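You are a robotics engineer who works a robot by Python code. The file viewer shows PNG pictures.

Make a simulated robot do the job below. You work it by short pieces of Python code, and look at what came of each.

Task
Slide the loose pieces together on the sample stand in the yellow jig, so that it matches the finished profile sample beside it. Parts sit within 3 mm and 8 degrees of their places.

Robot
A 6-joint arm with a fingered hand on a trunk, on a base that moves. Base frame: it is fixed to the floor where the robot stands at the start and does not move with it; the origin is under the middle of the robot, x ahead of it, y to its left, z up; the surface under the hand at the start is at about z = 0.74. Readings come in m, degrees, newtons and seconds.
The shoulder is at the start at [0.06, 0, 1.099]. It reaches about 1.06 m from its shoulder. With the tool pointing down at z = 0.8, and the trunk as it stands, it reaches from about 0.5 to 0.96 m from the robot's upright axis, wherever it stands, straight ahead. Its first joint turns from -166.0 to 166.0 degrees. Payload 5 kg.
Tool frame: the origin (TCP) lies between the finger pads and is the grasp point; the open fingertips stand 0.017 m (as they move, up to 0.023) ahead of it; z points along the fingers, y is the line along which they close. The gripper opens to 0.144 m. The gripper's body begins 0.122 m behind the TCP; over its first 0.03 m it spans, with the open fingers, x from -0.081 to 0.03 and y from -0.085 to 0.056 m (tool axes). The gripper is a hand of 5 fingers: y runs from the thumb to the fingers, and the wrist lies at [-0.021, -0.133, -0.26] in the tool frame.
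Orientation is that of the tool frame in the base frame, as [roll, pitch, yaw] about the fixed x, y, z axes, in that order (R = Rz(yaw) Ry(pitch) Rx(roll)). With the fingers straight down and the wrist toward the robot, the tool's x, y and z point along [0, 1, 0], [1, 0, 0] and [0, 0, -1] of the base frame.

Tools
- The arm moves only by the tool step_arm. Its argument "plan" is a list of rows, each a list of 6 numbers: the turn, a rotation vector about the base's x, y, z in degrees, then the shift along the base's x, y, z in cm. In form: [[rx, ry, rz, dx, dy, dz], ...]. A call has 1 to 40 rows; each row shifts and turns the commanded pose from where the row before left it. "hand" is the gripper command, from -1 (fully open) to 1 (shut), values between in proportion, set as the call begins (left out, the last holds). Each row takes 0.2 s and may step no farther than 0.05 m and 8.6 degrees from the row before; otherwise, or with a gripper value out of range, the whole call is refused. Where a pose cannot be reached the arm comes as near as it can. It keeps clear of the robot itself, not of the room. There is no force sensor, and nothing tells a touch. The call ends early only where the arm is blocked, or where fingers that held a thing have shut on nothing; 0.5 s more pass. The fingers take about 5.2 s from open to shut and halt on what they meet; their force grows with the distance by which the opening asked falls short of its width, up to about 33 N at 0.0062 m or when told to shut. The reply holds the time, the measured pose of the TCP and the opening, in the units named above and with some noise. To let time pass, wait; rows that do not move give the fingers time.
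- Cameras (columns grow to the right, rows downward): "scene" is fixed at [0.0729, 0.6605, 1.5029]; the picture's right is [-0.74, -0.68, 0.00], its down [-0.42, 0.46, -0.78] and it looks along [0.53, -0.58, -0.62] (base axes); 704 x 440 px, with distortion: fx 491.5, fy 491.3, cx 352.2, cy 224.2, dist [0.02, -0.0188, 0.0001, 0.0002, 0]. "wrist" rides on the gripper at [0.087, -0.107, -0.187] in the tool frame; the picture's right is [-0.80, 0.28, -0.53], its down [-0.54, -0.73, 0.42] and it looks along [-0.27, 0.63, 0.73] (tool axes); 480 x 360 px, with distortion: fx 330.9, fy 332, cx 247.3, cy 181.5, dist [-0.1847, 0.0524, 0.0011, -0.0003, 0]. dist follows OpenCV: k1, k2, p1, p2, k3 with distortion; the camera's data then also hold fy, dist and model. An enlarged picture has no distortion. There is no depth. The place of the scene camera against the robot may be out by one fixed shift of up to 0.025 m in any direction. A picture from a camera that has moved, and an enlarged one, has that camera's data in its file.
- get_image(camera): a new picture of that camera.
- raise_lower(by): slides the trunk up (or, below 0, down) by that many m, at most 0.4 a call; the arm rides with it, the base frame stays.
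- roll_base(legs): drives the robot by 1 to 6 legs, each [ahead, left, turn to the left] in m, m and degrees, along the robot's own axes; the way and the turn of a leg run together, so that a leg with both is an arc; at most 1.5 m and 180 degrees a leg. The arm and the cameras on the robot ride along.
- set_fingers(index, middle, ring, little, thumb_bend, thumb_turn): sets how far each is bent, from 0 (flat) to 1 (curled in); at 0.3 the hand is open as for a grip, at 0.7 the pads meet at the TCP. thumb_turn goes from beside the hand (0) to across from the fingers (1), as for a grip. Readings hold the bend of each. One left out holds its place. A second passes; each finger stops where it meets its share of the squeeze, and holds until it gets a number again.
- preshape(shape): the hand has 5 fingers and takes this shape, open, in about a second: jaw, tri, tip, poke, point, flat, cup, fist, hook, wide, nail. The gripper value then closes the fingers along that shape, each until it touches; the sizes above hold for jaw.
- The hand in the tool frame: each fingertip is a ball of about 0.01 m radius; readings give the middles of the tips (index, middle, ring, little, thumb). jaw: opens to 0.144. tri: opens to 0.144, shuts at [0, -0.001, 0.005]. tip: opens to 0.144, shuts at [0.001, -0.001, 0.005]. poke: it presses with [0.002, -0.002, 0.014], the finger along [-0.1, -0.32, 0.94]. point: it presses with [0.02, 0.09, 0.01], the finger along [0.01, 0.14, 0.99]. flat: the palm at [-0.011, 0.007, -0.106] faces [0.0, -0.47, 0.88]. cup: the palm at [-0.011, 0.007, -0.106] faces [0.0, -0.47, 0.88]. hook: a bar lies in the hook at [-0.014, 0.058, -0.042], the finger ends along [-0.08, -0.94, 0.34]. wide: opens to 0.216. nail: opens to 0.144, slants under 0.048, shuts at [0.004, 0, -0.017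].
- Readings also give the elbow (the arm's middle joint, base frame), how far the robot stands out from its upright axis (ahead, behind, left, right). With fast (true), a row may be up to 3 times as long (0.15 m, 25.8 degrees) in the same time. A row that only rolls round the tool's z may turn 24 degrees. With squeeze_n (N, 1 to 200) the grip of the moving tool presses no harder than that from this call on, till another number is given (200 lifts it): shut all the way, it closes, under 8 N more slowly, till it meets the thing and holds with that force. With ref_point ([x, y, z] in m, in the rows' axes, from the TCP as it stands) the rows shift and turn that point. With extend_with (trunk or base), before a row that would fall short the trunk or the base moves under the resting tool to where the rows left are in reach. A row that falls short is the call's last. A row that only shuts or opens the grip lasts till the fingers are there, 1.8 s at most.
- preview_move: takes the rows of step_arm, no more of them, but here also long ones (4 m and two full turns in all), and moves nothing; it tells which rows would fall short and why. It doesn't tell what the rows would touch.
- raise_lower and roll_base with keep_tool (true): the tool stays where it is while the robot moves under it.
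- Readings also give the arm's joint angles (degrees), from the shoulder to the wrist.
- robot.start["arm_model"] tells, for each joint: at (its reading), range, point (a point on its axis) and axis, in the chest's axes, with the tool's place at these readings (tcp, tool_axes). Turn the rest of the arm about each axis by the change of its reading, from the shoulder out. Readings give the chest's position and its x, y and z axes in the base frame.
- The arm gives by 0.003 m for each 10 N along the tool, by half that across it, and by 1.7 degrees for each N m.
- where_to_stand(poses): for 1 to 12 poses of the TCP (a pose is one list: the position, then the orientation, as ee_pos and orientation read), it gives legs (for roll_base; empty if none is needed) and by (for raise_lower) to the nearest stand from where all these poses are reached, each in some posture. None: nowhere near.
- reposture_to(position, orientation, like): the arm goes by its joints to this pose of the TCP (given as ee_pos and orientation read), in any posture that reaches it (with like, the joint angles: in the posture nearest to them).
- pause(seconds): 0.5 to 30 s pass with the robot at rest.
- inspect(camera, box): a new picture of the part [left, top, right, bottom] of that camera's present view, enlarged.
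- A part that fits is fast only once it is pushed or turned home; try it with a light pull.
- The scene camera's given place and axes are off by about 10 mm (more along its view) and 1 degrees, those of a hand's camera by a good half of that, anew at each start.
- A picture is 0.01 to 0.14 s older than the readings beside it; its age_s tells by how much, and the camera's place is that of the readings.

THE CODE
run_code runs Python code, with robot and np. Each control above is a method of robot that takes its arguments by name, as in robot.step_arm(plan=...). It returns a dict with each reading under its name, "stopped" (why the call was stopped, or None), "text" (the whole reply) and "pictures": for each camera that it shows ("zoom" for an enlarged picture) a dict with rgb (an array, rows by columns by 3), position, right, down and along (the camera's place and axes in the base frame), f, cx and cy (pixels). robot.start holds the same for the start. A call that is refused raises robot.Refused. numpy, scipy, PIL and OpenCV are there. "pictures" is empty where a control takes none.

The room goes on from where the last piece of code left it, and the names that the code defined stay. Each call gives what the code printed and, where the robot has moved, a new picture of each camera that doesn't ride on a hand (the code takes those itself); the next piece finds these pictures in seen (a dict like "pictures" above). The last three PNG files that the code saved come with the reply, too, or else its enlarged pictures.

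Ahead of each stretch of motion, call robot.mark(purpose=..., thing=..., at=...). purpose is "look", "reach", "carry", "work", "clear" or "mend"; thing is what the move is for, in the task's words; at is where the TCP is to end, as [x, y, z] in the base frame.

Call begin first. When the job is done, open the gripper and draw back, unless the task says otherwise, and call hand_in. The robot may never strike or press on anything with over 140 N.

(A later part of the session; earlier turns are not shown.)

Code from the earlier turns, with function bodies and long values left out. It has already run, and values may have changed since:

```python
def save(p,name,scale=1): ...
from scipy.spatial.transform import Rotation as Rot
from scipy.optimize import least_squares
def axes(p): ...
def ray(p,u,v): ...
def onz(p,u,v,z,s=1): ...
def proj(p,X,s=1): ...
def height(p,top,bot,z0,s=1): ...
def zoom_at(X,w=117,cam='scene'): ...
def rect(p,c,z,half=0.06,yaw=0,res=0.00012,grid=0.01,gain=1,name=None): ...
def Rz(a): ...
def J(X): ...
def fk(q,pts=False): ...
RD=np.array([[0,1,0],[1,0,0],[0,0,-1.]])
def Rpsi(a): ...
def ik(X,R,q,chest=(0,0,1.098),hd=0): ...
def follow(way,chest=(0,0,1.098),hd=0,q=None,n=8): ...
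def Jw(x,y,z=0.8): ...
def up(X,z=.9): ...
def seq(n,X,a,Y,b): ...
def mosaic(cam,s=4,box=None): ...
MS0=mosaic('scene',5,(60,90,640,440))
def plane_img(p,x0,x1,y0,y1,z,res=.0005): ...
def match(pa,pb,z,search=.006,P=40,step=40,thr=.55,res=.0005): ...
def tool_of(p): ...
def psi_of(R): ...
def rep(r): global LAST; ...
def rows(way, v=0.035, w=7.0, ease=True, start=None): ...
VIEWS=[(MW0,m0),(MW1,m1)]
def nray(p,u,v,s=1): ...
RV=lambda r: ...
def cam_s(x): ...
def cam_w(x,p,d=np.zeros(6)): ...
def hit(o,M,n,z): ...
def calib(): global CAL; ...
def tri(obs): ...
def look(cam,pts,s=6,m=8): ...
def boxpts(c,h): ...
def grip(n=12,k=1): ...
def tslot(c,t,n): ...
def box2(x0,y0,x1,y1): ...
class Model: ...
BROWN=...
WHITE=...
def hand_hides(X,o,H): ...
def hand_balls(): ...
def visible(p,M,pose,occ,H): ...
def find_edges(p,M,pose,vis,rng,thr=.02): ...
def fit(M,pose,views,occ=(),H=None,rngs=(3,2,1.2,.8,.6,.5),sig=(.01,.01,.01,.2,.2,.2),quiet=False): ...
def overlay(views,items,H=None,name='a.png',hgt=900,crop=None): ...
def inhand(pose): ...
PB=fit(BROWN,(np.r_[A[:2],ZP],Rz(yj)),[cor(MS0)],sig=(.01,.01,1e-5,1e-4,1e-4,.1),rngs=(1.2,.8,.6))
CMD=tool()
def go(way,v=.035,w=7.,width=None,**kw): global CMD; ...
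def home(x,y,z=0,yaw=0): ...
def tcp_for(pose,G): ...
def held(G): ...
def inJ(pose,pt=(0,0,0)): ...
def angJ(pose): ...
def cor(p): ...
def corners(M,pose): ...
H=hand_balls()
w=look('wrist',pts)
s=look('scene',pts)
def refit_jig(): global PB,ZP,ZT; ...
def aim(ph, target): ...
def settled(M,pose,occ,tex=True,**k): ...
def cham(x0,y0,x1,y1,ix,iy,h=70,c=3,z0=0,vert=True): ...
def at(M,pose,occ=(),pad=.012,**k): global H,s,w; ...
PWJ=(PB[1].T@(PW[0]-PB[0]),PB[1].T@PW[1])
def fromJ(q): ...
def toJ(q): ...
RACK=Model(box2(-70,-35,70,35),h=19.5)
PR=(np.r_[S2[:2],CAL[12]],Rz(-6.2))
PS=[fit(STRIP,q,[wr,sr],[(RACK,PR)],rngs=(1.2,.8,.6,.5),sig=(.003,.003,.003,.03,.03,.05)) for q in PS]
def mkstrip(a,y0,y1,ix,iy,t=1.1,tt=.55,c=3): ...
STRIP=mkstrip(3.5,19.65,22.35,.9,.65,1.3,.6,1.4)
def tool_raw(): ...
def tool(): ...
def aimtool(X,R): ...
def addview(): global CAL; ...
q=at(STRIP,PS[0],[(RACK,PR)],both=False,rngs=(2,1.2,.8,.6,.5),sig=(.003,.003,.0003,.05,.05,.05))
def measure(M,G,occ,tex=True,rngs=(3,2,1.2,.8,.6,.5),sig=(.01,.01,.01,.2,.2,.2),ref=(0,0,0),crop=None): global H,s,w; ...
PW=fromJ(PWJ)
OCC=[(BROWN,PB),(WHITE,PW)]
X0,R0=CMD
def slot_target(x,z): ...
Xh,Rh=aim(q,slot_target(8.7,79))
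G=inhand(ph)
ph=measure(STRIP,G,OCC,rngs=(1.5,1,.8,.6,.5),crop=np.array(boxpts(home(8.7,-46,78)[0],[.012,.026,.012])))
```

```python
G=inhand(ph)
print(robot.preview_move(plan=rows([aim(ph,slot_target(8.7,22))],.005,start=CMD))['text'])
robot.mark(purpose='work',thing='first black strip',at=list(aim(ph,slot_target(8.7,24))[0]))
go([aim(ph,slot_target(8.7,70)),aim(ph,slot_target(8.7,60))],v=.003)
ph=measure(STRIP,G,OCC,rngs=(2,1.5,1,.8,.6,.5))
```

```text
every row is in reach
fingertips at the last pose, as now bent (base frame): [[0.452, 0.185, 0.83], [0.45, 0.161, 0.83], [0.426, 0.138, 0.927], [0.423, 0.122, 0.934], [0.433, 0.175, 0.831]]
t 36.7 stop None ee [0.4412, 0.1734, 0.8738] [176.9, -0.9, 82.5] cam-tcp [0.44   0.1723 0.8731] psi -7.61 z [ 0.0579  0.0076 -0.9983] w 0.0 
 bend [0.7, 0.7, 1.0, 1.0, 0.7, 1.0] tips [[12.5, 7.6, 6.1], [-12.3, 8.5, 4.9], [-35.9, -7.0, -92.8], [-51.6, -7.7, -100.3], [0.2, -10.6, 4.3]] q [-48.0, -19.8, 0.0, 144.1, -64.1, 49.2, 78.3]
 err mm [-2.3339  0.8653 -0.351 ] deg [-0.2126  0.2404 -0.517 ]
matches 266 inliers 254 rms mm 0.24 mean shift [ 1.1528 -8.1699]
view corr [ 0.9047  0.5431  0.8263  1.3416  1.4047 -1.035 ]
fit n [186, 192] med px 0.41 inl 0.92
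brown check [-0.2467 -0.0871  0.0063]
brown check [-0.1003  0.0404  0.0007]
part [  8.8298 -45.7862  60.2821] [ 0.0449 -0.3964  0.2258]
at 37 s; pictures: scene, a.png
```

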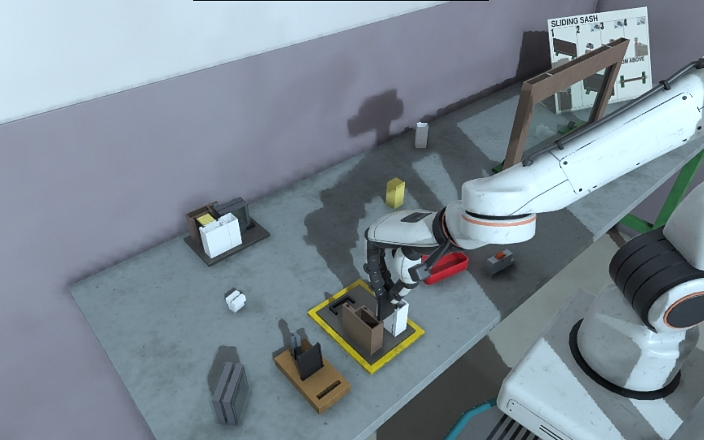

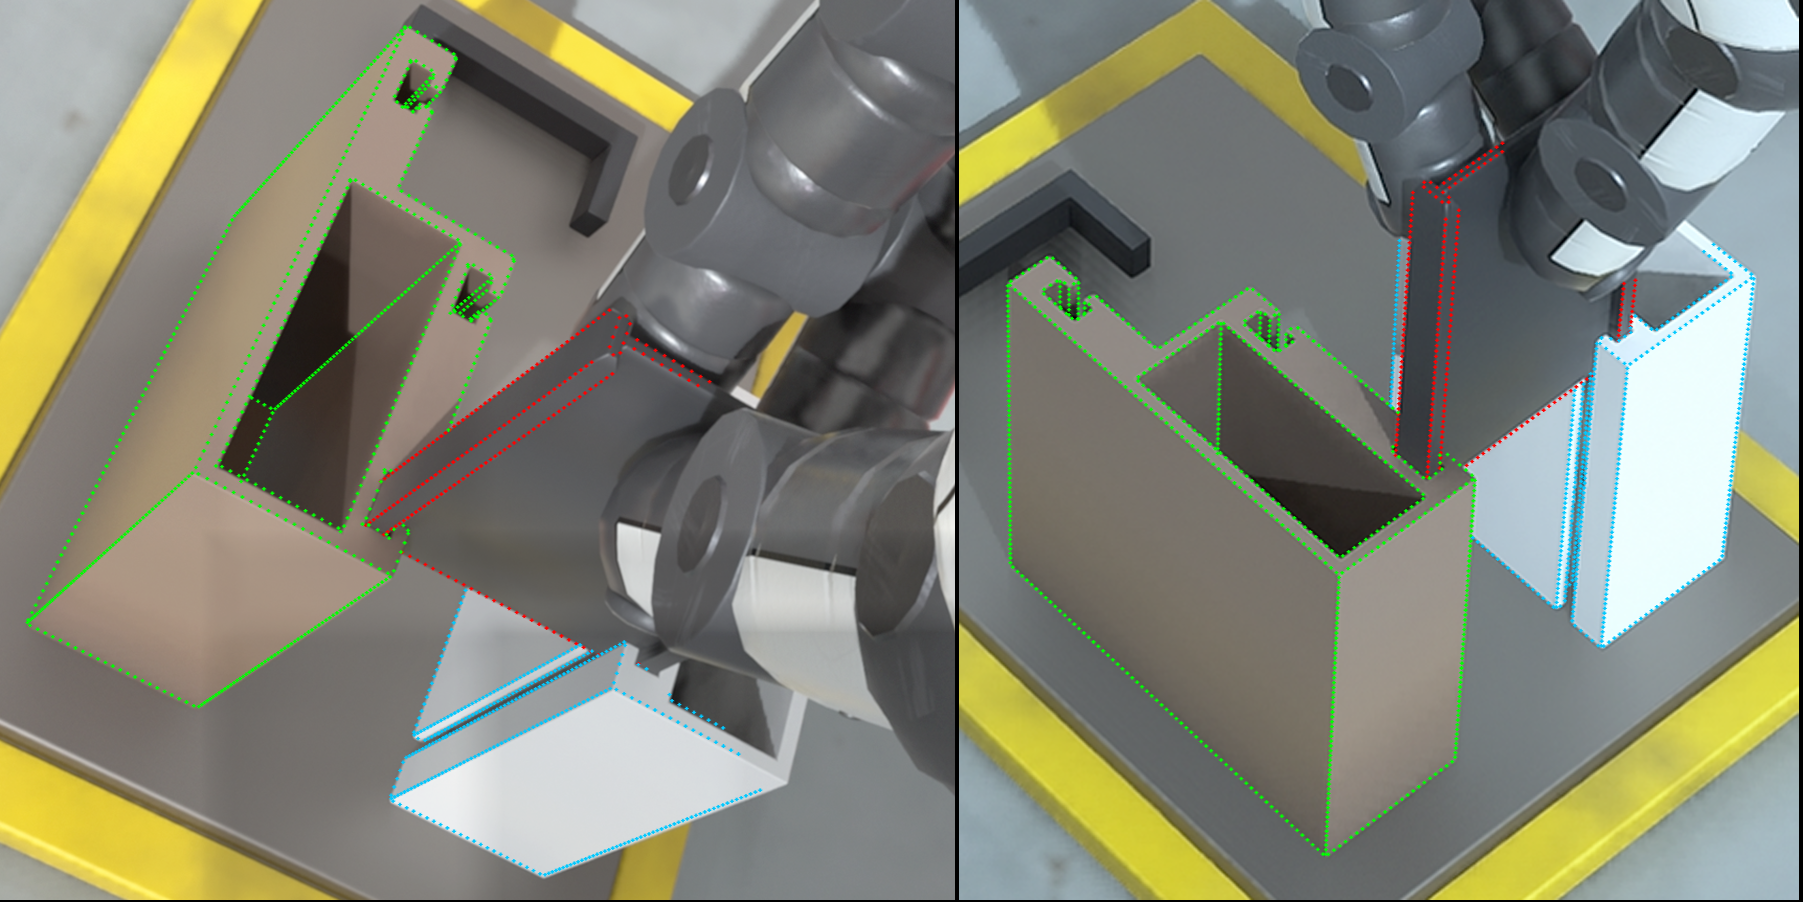

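```python
G=inhand(ph)
go([aim(ph,slot_target(8.7,22))],v=.007)
ph=measure(STRIP,G,OCC,rngs=(2,1.5,1,.8,.6,.5),sig=(.003,.003,.003,.02,.02,.02))
```

```text
t 38.6 stop None ee [0.4428, 0.174, 0.8344] [177.2, -1.1, 83.0] cam-tcp [0.442  0.1722 0.8352] psi -7.08 z [ 0.0506  0.0112 -0.9987] w 0.0 
 bend [0.7, 0.7, 1.0, 1.0, 0.7, 1.0] tips [[13.1, 7.4, 5.6], [-13.2, 8.7, 4.7], [-34.9, -6.5, -93.6], [-51.6, -7.7, -100.3], [0.3, -10.5, 4.1]] q [-47.3, -15.2, 0.0, 146.5, -68.8, 43.2, 87.6]
 err mm [-0.8514  0.6052  0.061 ] deg [-0.0381  0.2567 -0.216 ]
matches 217 inliers 210 rms mm 0.24 mean shift [ 1.2153 -7.0367]
view corr [ 0.4124  0.6757  0.5062  1.0508  0.5029 -1.0097]
fit n [102, 96] med px 0.45 inl 0.89
brown check [-0.2309 -0.0406  0.0076]
brown check [-0.1201  0.0555  0.0007]
part [  9.266  -45.6367  22.6941] [ 0.0538 -0.0344  1.2972]
at 39 s; pictures: scene, a.png
```

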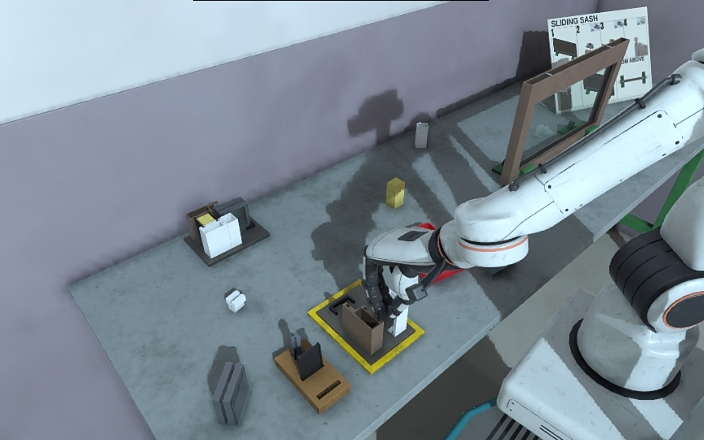

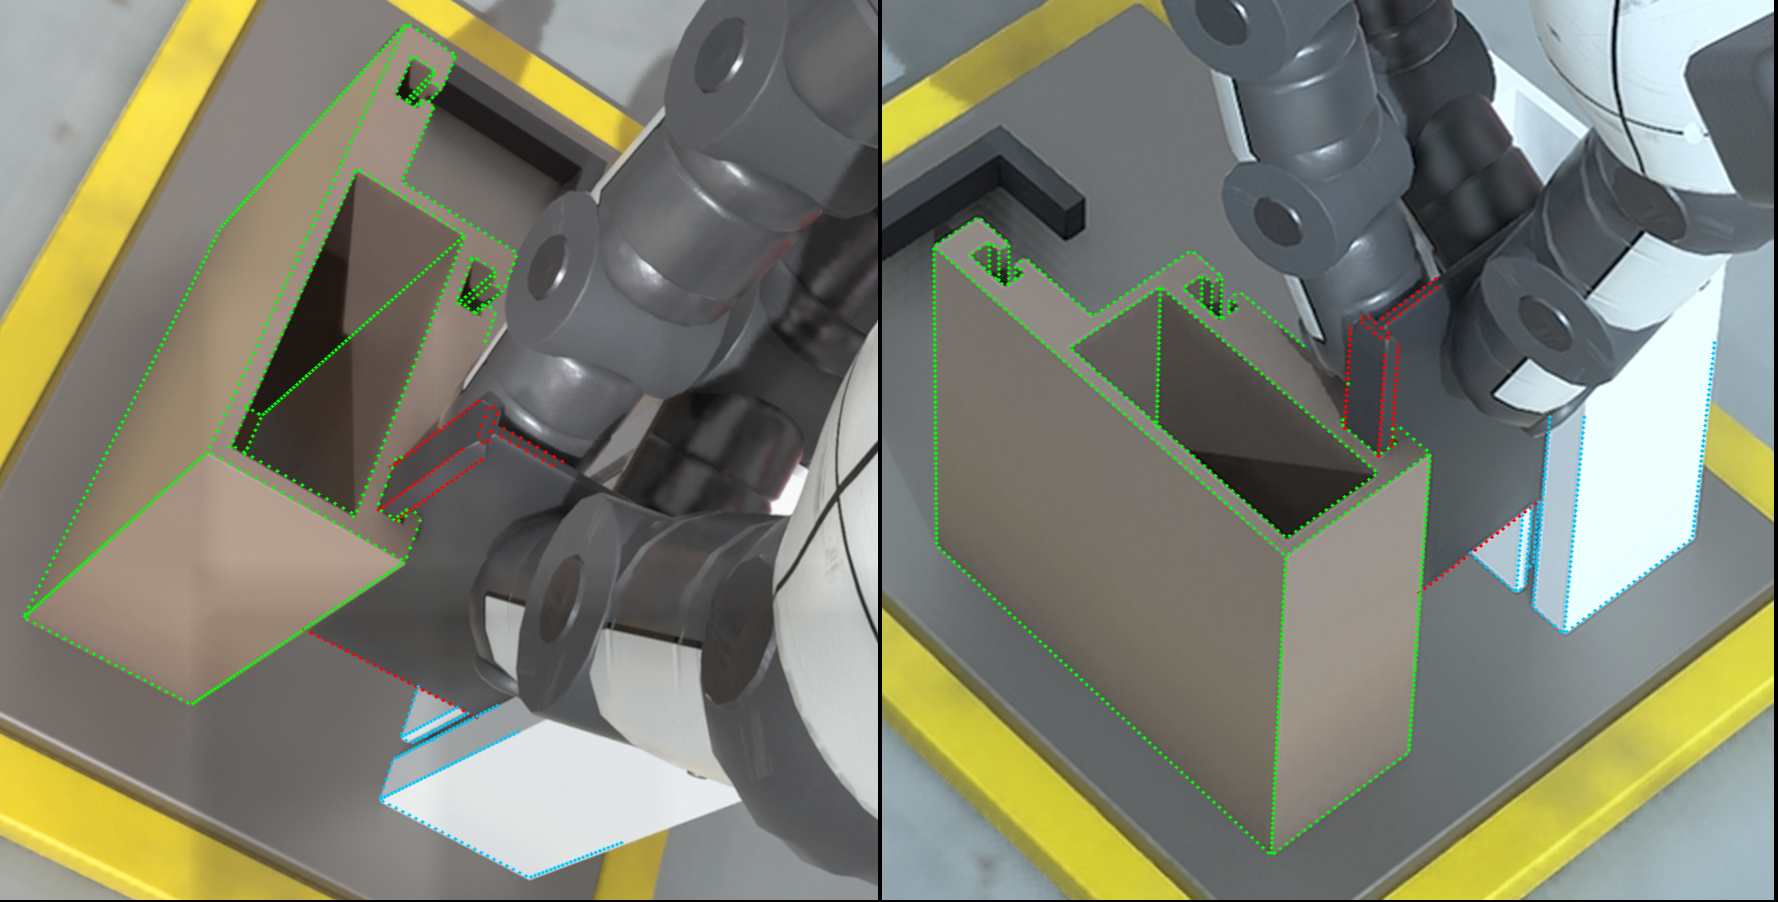

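```python
def open_to(wd,k=1):return rep(robot.step_arm(plan=[[0]*6]*k,hand=float(1-wd/.072)))
robot.mark(purpose='clear',thing='first black strip',at=list(CMD[0]))
open_to(.016)
P1=settled(STRIP,slot_target(8.7,0),OCC,rngs=(1.5,1,.8,.6,.5),sig=(.001,.001,.002,.005,.005,.02))
PW=fit(WHITE,PW,[w,s],[(BROWN,PB),(STRIP,P1)],H,rngs=(1,.6,.5),sig=(.003,.003,1e-5,1e-4,1e-4,.05));print(inJ(PW),angJ(PW))
```

```text
t 40.1 stop None ee [0.4427, 0.174, 0.8342] [177.3, -1.0, 83.0] cam-tcp [0.4419 0.1721 0.835 ] psi -7.11 z [ 0.0511  0.0123 -0.9986] w 0.0185 
 bend [0.66, 0.64, 0.97, 0.97, 0.66, 1.0] tips [[13.1, 17.4, 4.8], [-13.0, 21.0, 4.4], [-35.6, -10.0, -82.2], [-51.6, -10.6, -90.1], [0.7, -18.5, 4.3]] q [-47.3, -15.2, 0.0, 146.6, -68.9, 43.2, 87.7]
matches 211 inliers 186 rms mm 0.25 mean shift [-0.2271 -8.7564]
view corr [ 0.4001  0.7933  0.5761  1.0239  0.5547 -1.1103]
fit n [61, 66] med px 0.35 inl 0.93
brown check [-0.2451 -0.038   0.0074]
brown check [-0.1116  0.0516  0.0009]
part [  8.6497 -44.4893  -0.1892] [ 0.0299  0.3259 -0.1132]
fit n [196, 277] med px 0.38 inl 0.94
[  0.1299 -62.5194  -0.0887] [ 0.0105  0.1175 -0.524 ]
at 40 s; pictures: scene, a.png
```

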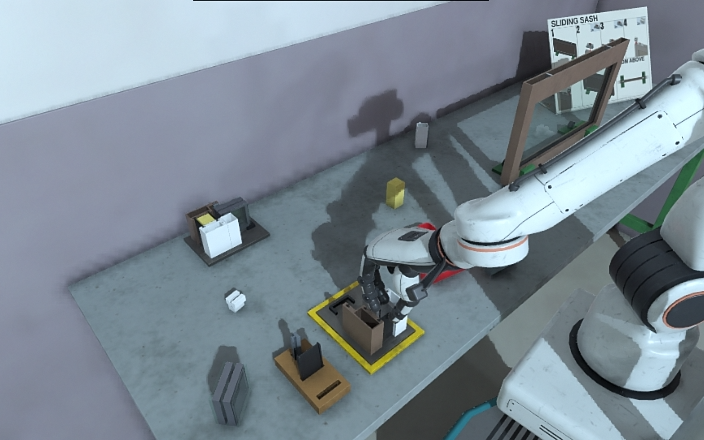

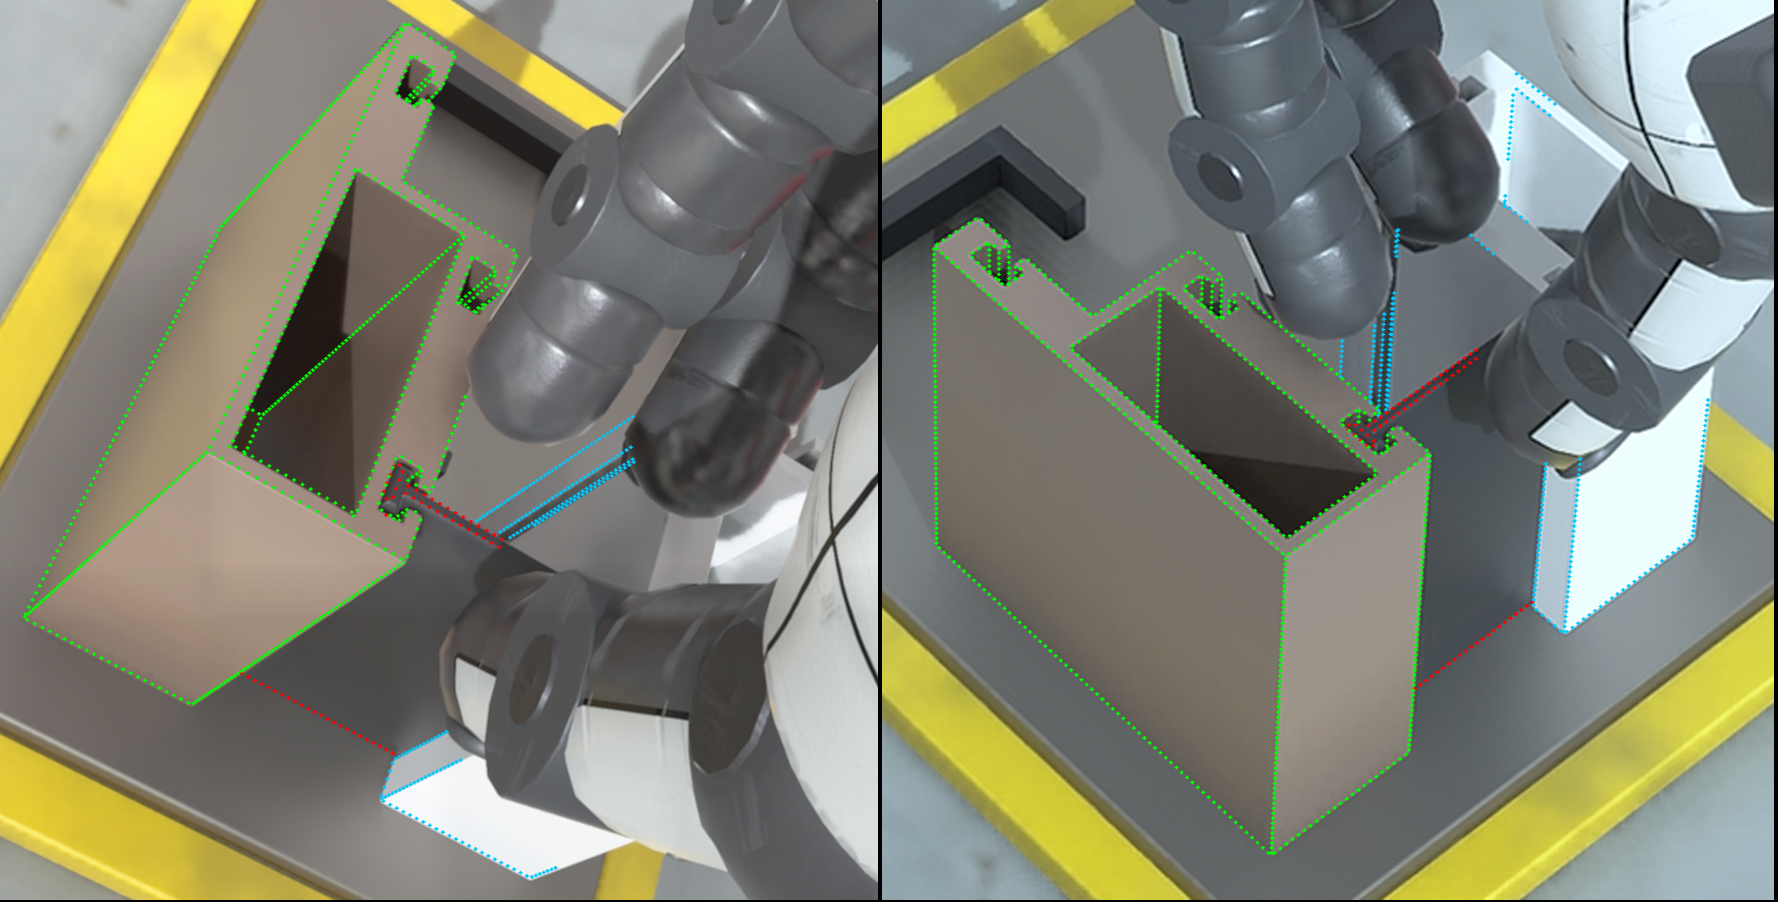

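```python
P1=slot_target(8.7,0);OCC=[(BROWN,PB),(WHITE,PW),(STRIP,P1)]
Rg=Rz(-7.2)@Rot.from_euler('y',-3.2,degrees=True).as_matrix()@RD;print(Rg[:,2])
Xg=PS[1][0]+[0,0,.07]-Rg@[0,.0007,-.0035]
robot.mark(purpose='reach',thing='second black strip',at=list(Xg))
X0,R0=CMD;off=np.array([.001,-.0015,0])
go([(X0+[.003,.02,.014],None),(up(Xg+off,.85),Rg),(up(Xg+off,.834),None)],v=.03,width=.0125)
addview()
q=at(STRIP,PS[1],[(RACK,PR)],both=False,rngs=(1.2,.8,.6,.5),sig=(.003,.003,.0001,.001,.001,.02))
```

```text
[ 0.0554 -0.007  -0.9984]
t 42.2 stop None ee [0.4835, 0.3195, 0.8344] [177.3, 0.3, 82.5] cam-tcp [0.4838 0.3177 0.8332] psi -7.46 z [ 0.0483 -0.0116 -0.9988] w 0.0121 
 bend [0.66, 0.67, 0.95, 0.96, 0.67, 1.0] tips [[12.8, 16.8, 6.2], [-11.6, 15.5, 4.8], [-34.5, -10.1, -78.9], [-51.8, -12.3, -87.6], [-0.6, -16.9, 3.4]] q [-57.1, 7.9, 0.0, 122.5, -68.7, 52.6, 89.3]
 err mm [-2.0377  0.7776 -0.7838] deg [-0.2513  0.4011 -0.2764]
matches 181 inliers 177 rms mm 0.23 mean shift [  1.7481 -13.7186]
view corr [ 0.5363  0.7376  0.1506 -0.3007  0.5447 -0.1248]
fit n [64] med px 1.54 inl 0.38
[0.4858 0.3187 0.7425] [ 0.1611  0.1672 -6.9706] top in tool [ 0.3666  0.5315 20.9091]
at 42 s; pictures: scene, a.png
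```

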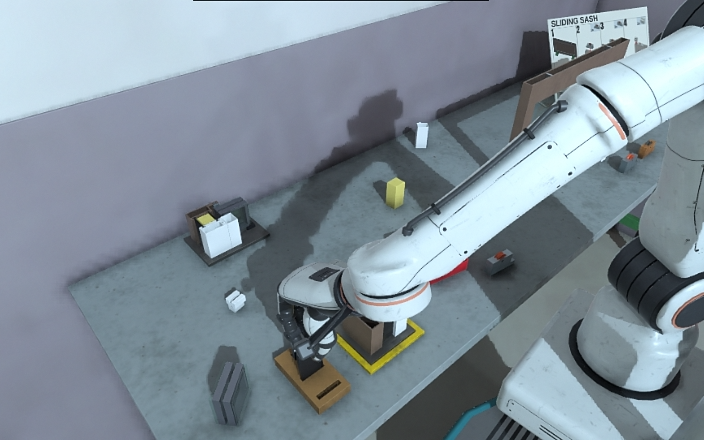

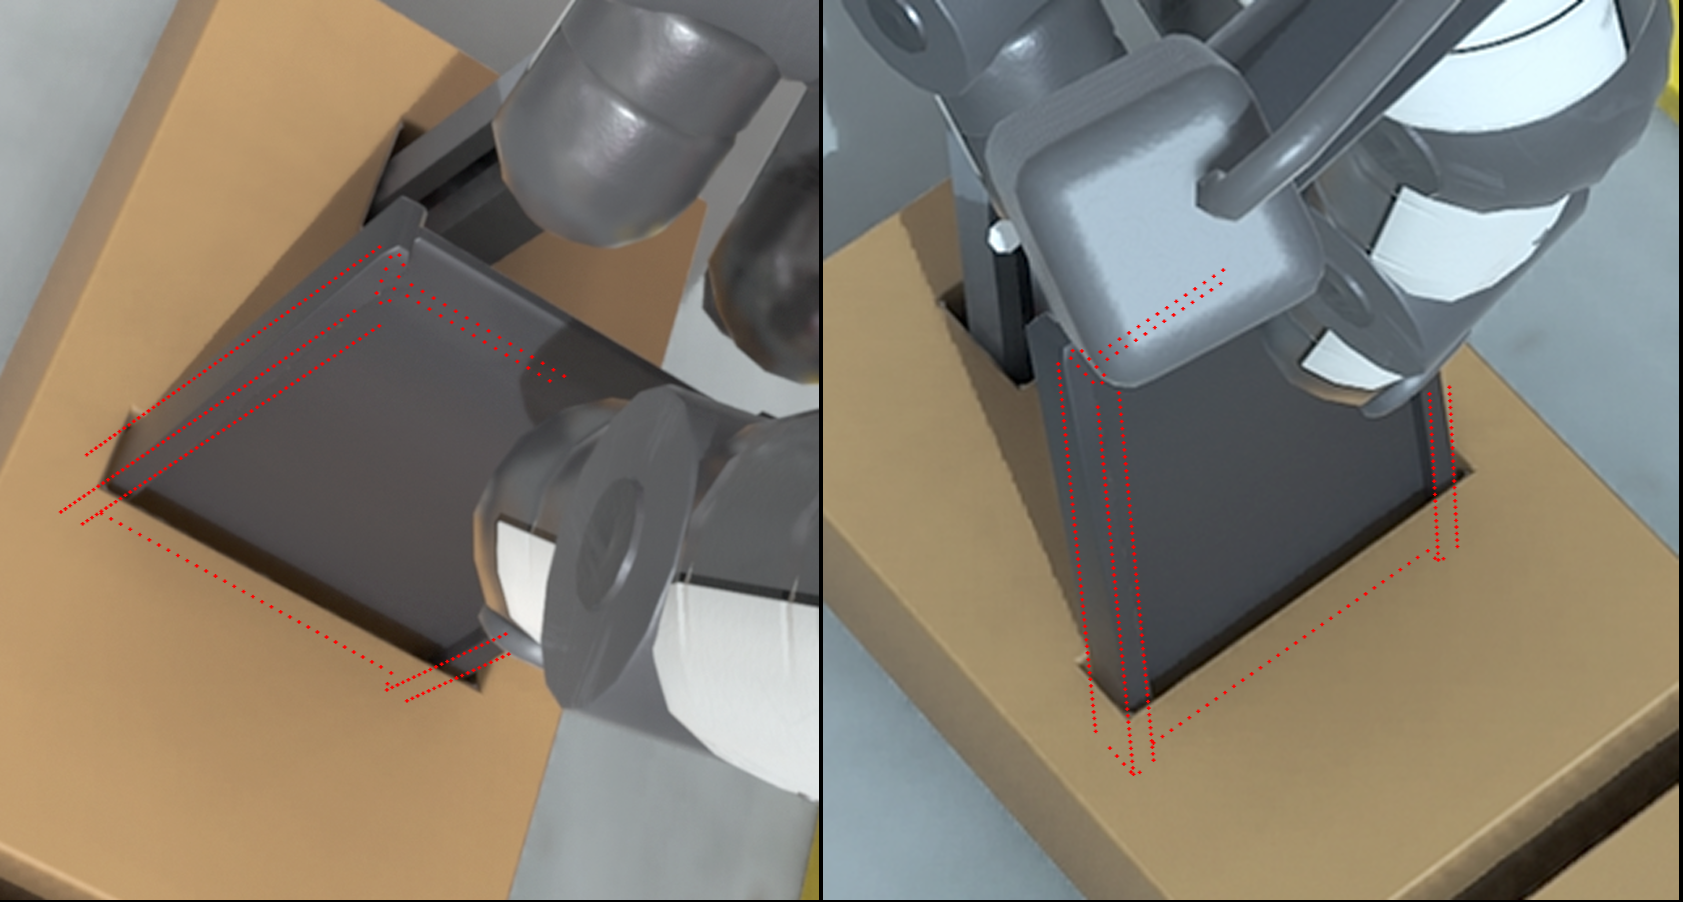

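```python
top=onz(w,*(proj(w,PS[1][0]+[0,0,.07])[0]),.8125)
q0_=(PS[1][0]+PS[1][1]@[-.0005,0,0],PS[1][1]@Rot.from_euler('y',5.,degrees=True).as_matrix())
q=at(STRIP,q0_,[(RACK,PR)],both=False,rngs=(2,1.2,.8,.6,.5),sig=(.003,.003,.0002,.01,.05,.02))
```

```text
fit n [171] med px 0.40 inl 0.82
[0.4843 0.3183 0.7426] [-0.0328  6.486  -6.8122] top in tool [ 0.1741  6.7791 21.5817]
at 42 s; pictures: a.png
```

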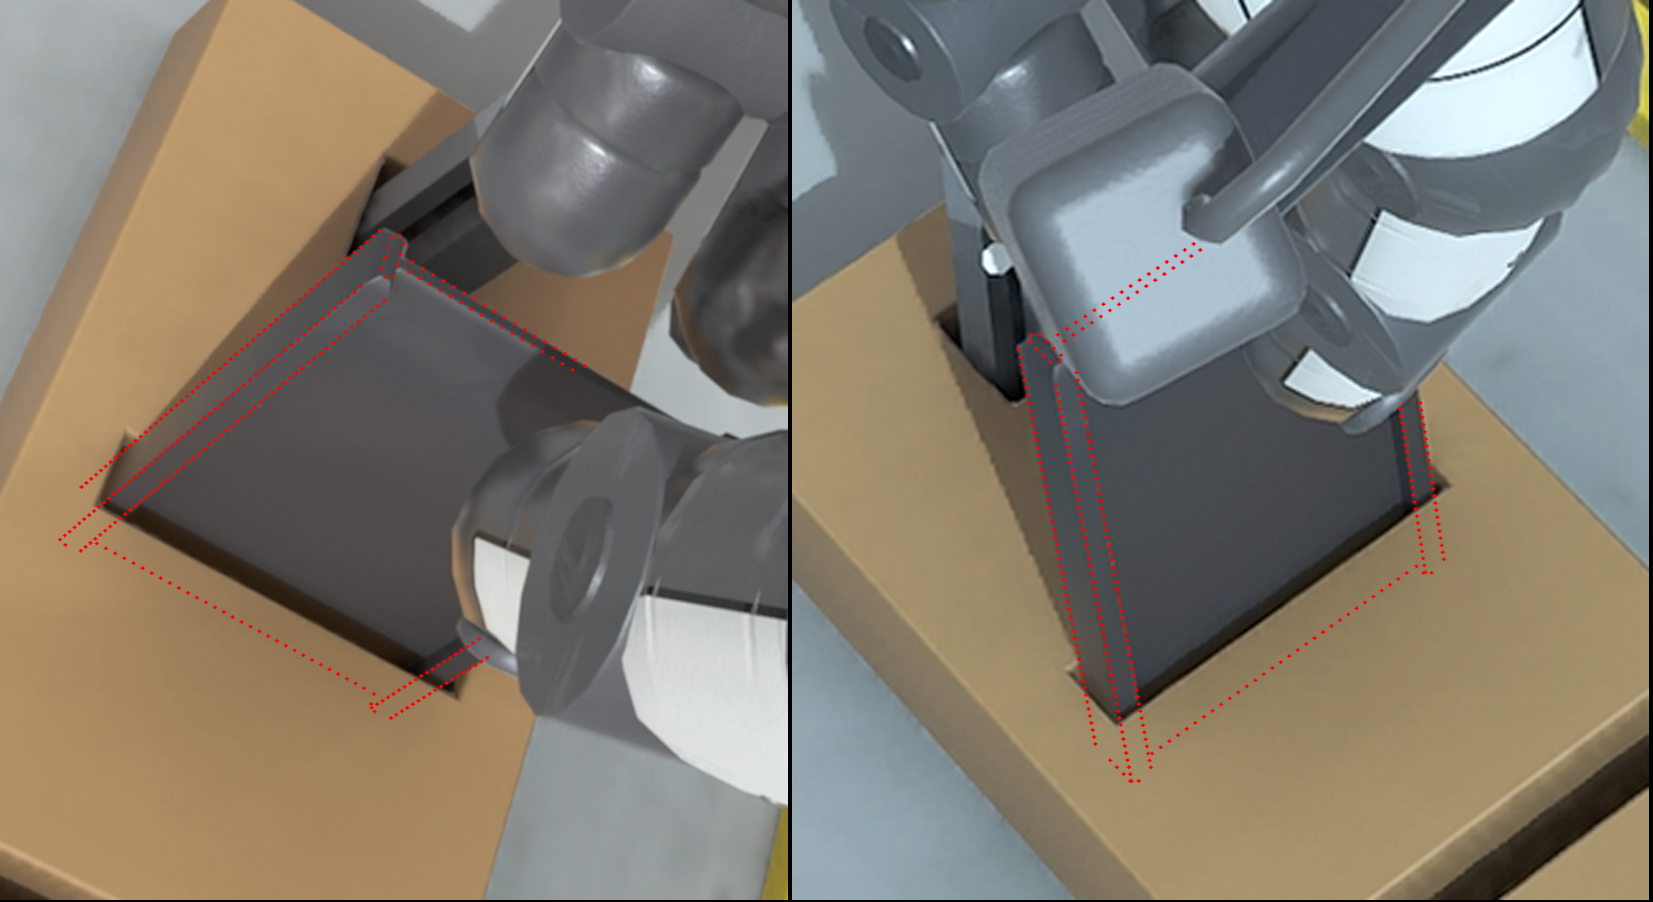

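```python
tx=Rz(-6.5)@[1,0,0]
go([aimtool(up(Xg+tx*.0055,.826),Rg),aimtool(up(Xg+tx*.005,.817),Rg),aimtool(Xg+tx*.0012,Rg)],v=.007)
grip(10);addview()
X,R=tool();q0_=(X+R@[0,-.004,.0665],R@G[1])
q=at(STRIP,q0_,[(RACK,PR)],both=False,rngs=(2.5,2,1.2,.8,.6,.5),sig=(.003,.003,.001,.05,.05,.05));print(inhand(q))
```

```text
t 43.7 stop None ee [0.4867, 0.3198, 0.8094] [176.8, 0.0, 82.6] cam-tcp [0.4867 0.3198 0.8088] psi -7.40 z [ 0.0547 -0.0063 -0.9985] w 0.0121 
 bend [0.66, 0.67, 0.95, 0.96, 0.67, 1.0] tips [[12.8, 16.8, 6.2], [-11.6, 15.5, 4.8], [-34.5, -10.1, -78.9], [-51.8, -12.3, -87.6], [-0.6, -16.9, 3.4]] q [-56.9, 10.4, 0.0, 123.6, -71.6, 49.9, 94.8]
 err mm [-0.8435  3.1099 -0.7567] deg [-0.2194  0.4691 -0.4856]
t 45.2 stop None ee [0.4867, 0.3199, 0.8096] [176.8, 0.0, 82.6] cam-tcp [0.4867 0.3199 0.809 ] psi -7.42 z [ 0.0542 -0.006  -0.9985] w 0.0 
 bend [0.7, 0.7, 0.99, 1.0, 0.7, 1.0] tips [[12.2, 9.2, 5.5], [-11.5, 9.5, 5.1], [-35.0, -10.3, -86.7], [-51.2, -10.2, -94.7], [-0.7, -9.9, 3.5]] q [-56.9, 10.4, 0.0, 123.6, -71.5, 49.9, 94.8]
matches 178 inliers 156 rms mm 0.24 mean shift [  0.2079 -12.0109]
view corr [ 0.1752 -0.8949  1.2833 -0.9027  0.9234 -0.9295]
fit n [154] med px 0.36 inl 0.88
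[0.4799 0.3215 0.7501] [-0.1258  2.4228 -8.9178] top in tool [  1.6398  -3.737  -10.0018]
(array([ 0.0016, -0.0105,  0.0597]), array([[-0.0252,  0.9997,  0.0012],
       [ 0.9951,  0.025 ,  0.0959],
       [ 0.0959,  0.0036, -0.9954]]))
at 45 s; pictures: scene, a.png
```

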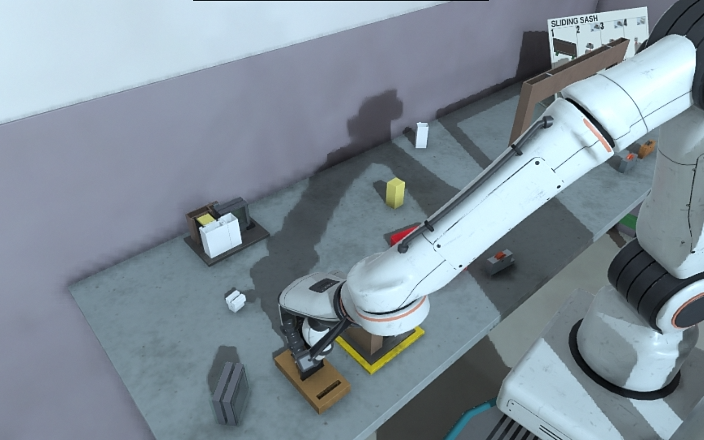

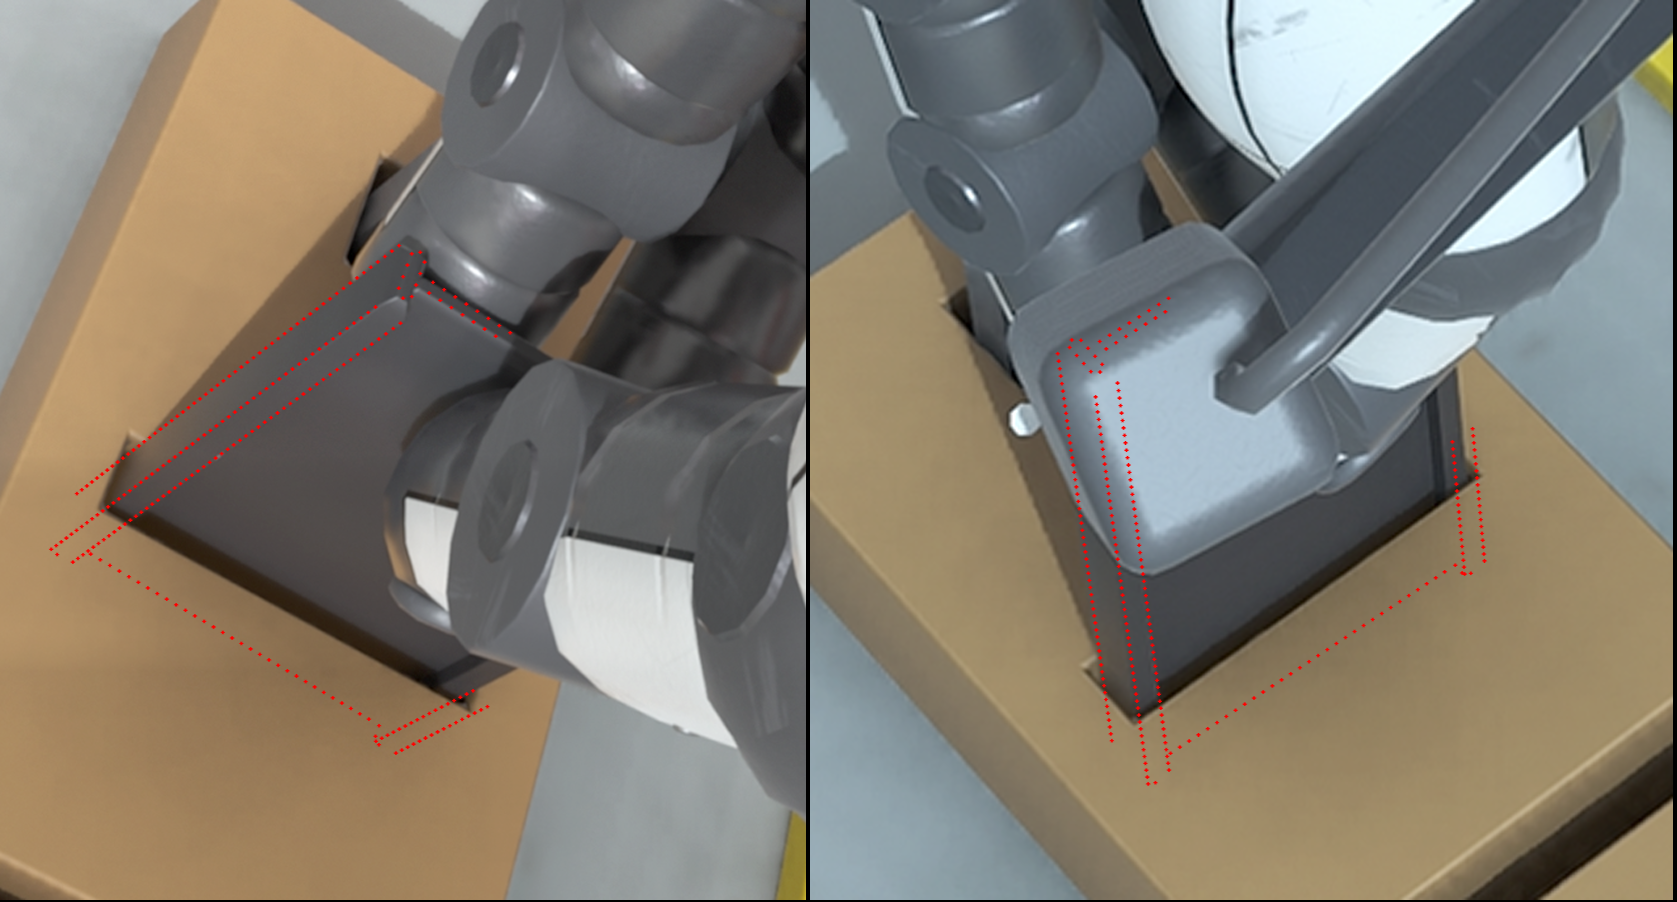

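```python
o=np.array(w['position']);k=(.7426-o[2])/(q[0][2]-o[2]);q0_=(o+(q[0]-o)*k,q[1])
q=at(STRIP,q0_,[(RACK,PR)],both=False,rngs=(1.2,.8,.6,.5),sig=(.003,.003,.00001,.05,.05,.05));G=inhand(q);print(G)
assert abs(G[0][2]-.066)<.004
X0,R0=CMD;Xh,Rh=aim(q,slot_target(42.8,79))
robot.mark(purpose='carry',thing='second black strip',at=list(aim(q,slot_target(42.8,22))[0]))
go([(X0+q[1][:,2]*.025,None)],v=.012)
go([(up(X0,.905),None),(up(Xh,.905),Rh),(Xh,None)],v=.03)
ph=measure(STRIP,G,OCC)
```

```text
fit n [143] med px 0.50 inl 0.78
[0.4788 0.3222 0.7429] [ 2.4611  7.44   -8.053 ] top in tool [-0.9245  0.7053 -1.9671]
(array([ 0.0022, -0.012 ,  0.0668]), array([[-0.01  ,  0.999 , -0.0442],
       [ 0.9831,  0.0179,  0.182 ],
       [ 0.1826, -0.0416, -0.9823]]))
t 46.5 stop None ee [0.4901, 0.3173, 0.8351] [176.8, -0.1, 82.6] cam-tcp [0.4904 0.3182 0.8335] psi -7.37 z [ 0.0552 -0.0044 -0.9985] w 0.0 
 bend [0.7, 0.7, 1.0, 1.0, 0.7, 1.0] tips [[12.2, 9.2, 5.5], [-11.5, 9.5, 5.1], [-34.9, -5.3, -92.9], [-51.2, -7.3, -99.5], [-0.7, -9.9, 3.5]] q [-56.4, 7.9, 0.0, 122.6, -69.1, 51.7, 89.8]
 err mm [-0.2479  2.9492 -0.8742] deg [-0.1083  0.4447 -0.4461]
t 48.9 stop None ee [0.4762, 0.1695, 0.8922] [169.7, 2.6, 84.7] cam-tcp [0.4757 0.1686 0.8936] psi -4.74 z [ 0.1755 -0.0619 -0.9825] w 0.0 
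 bend [0.7, 0.7, 1.0, 1.0, 0.7, 1.0] tips [[12.2, 9.2, 5.5], [-11.5, 9.5, 5.1], [-34.9, -5.3, -92.9], [-51.2, -7.3, -99.5], [-0.7, -9.9, 3.5]] q [-48.1, -17.9, 0.0, 142.6, -75.5, 50.7, 82.0]
 err mm [-0.7606  1.4904 -0.0911] deg [-0.3069  0.6142 -0.2573]
matches 276 inliers 270 rms mm 0.21 mean shift [ 1.8087 -9.5459]
view corr [ 0.4074  0.737  -0.0866  0.6921 -0.4484 -1.0346]
fit n [195, 177] med px 0.67 inl 0.76
brown check [-0.2073 -0.0309  0.0067]
brown check [-0.0759  0.0207  0.0013]
part [ 48.7784 -48.2172  74.9256] [-0.4542 -1.1699  1.677 ]
at 49 s; pictures: scene, a.png
```

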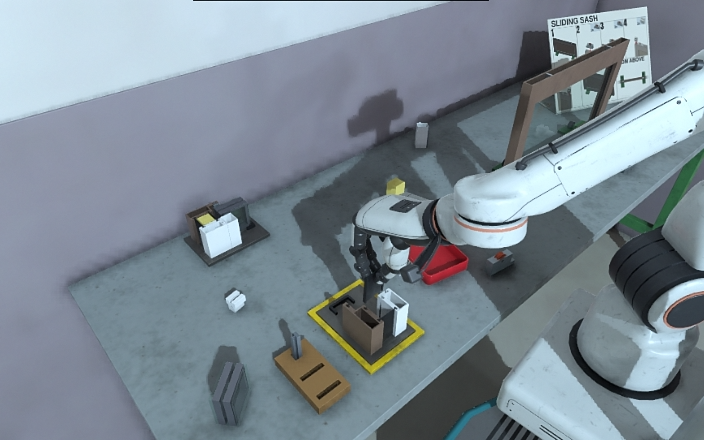

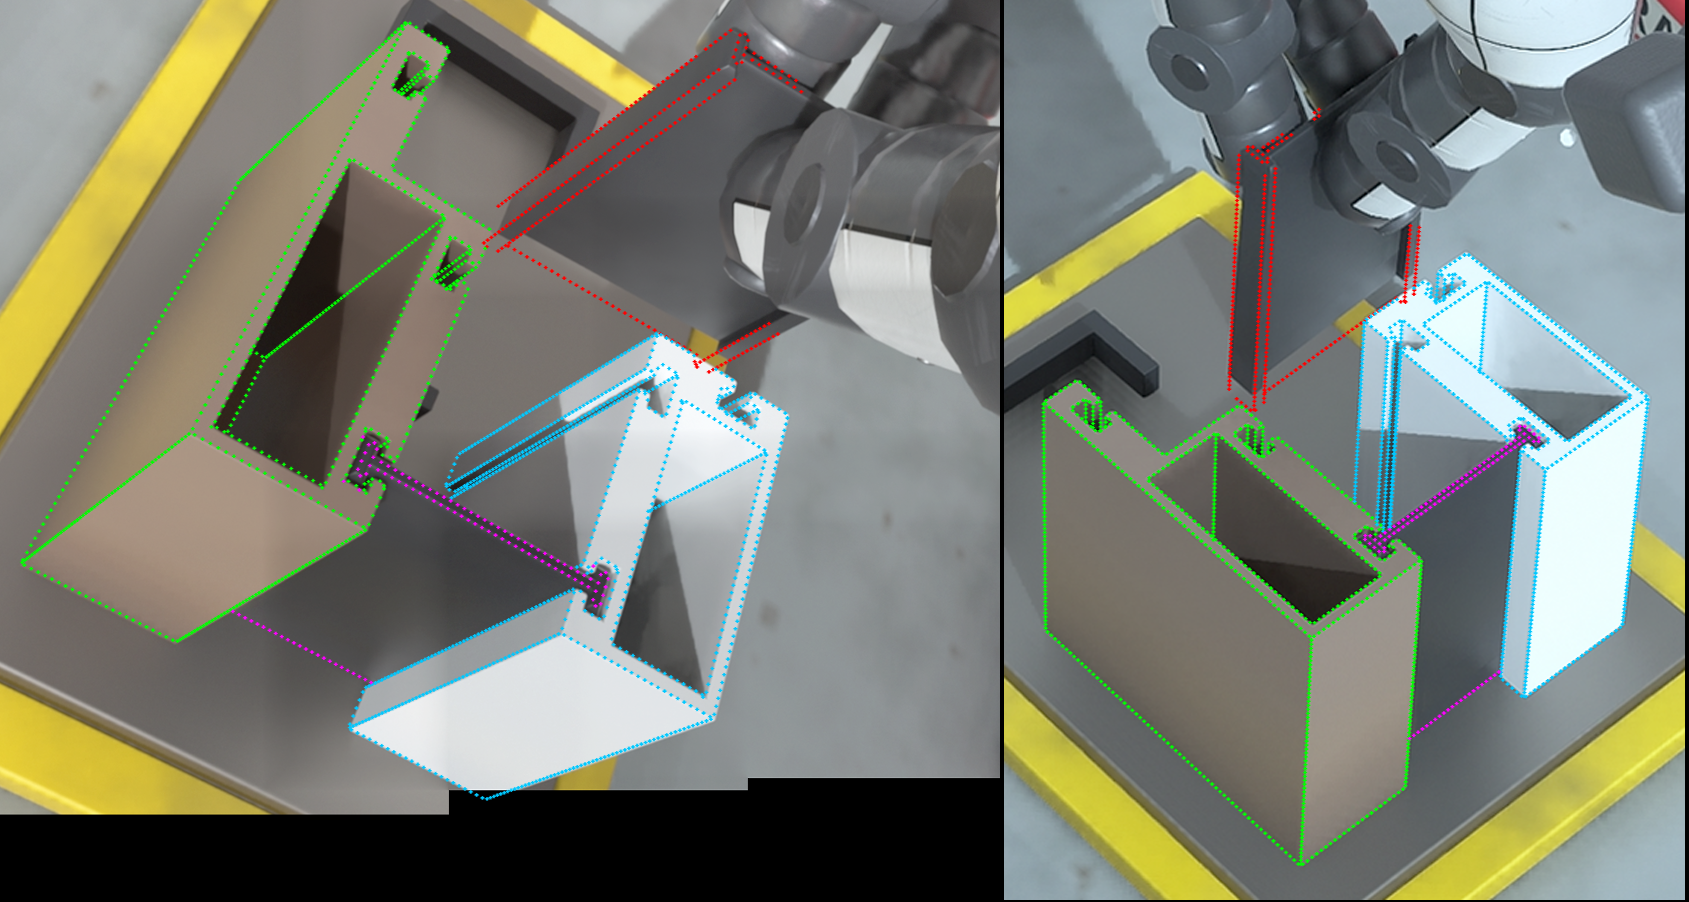

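```python
def score(M,pose,views,occ,H):
    t=0;n=0
    for p in views:
        v=visible(p,M,pose,occ,H);i,q_,nn,sc=find_edges(p,M,pose,v,.5,thr=.03);n+=v.sum()
        if len(i):t+=(np.abs(((proj(p,pose[0]+M.P[i]@pose[1].T)-q_)*nn).sum(1))<1.2).sum()
    return t/n
def about(pose,pt,rv,dt=(0,0,0)):
    c=pose[0]+pose[1]@np.array(pt)/1000;R=pose[1]@RV(np.radians(rv));return c-R@np.array(pt)/1000+pose[1]@np.array(dt)/1000,R
Gn=(np.array([0,0,.066]),np.array([[0,1,0],[1,0,0],[0,0,-1.]]))
C=[]
for a in(3,5,7):
    for b in(-2,0,2):
        q=fit(STRIP,about(held(Gn),(0,0,61),(b,a,0)),[w,s],OCC,H,rngs=(2,1.2,.8,.6,.5),quiet=True);C.append((score(STRIP,q,[w,s],OCC,H),q));print('%.2f'%C[-1][0],inJ(q),angJ(q))
ph=max(C,key=lambda c:c[0])[1];G=inhand(ph);print(G)
PW=fit(WHITE,PW,[w,s],[(BROWN,PB),(STRIP,P1),(STRIP,ph)],H,rngs=(1,.6,.5),sig=(.003,.003,1e-5,1e-4,1e-4,.05));print(inJ(PW),angJ(PW));OCC[1]=(WHITE,PW)
overlay([w,s],[(STRIP,ph)]+OCC,H)
```

```text
0.74 [ 49.8548 -48.8508  79.1499] [-2.382  -4.7759  1.5037]
0.51 [ 51.8474 -49.3308  78.8466] [-2.8265 -5.4184  4.5331]
0.37 [ 50.4018 -46.6093  78.0803] [-0.2827 -4.8078  2.9681]
0.74 [ 49.8576 -48.8546  79.1456] [-2.3822 -4.7745  1.5002]
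0.74 [ 49.8599 -48.8554  79.1405] [-2.3799 -4.7654  1.5049]
0.50 [ 51.2832 -48.8676  77.2122] [-1.7995 -3.8806  4.4819]
0.74 [ 49.8639 -48.8619  79.1343] [-2.3765 -4.7499  1.5072]
0.74 [ 49.8619 -48.8564  79.1353] [-2.3745 -4.7492  1.5103]
0.74 [ 49.8583 -48.8545  79.1418] [-2.3755 -4.7521  1.5085]
(array([-0.001 , -0.0053,  0.0672]), array([[ 0.0067,  1.    , -0.0035],
       [ 0.9951, -0.0064,  0.0986],
       [ 0.0986, -0.0041, -0.9951]]))
fit n [738, 723] med px 0.45 inl 0.90
[  0.1933 -62.743   -0.0831] [ 0.0108  0.1169 -0.404 ]
at 49 s; pictures: a.png
```

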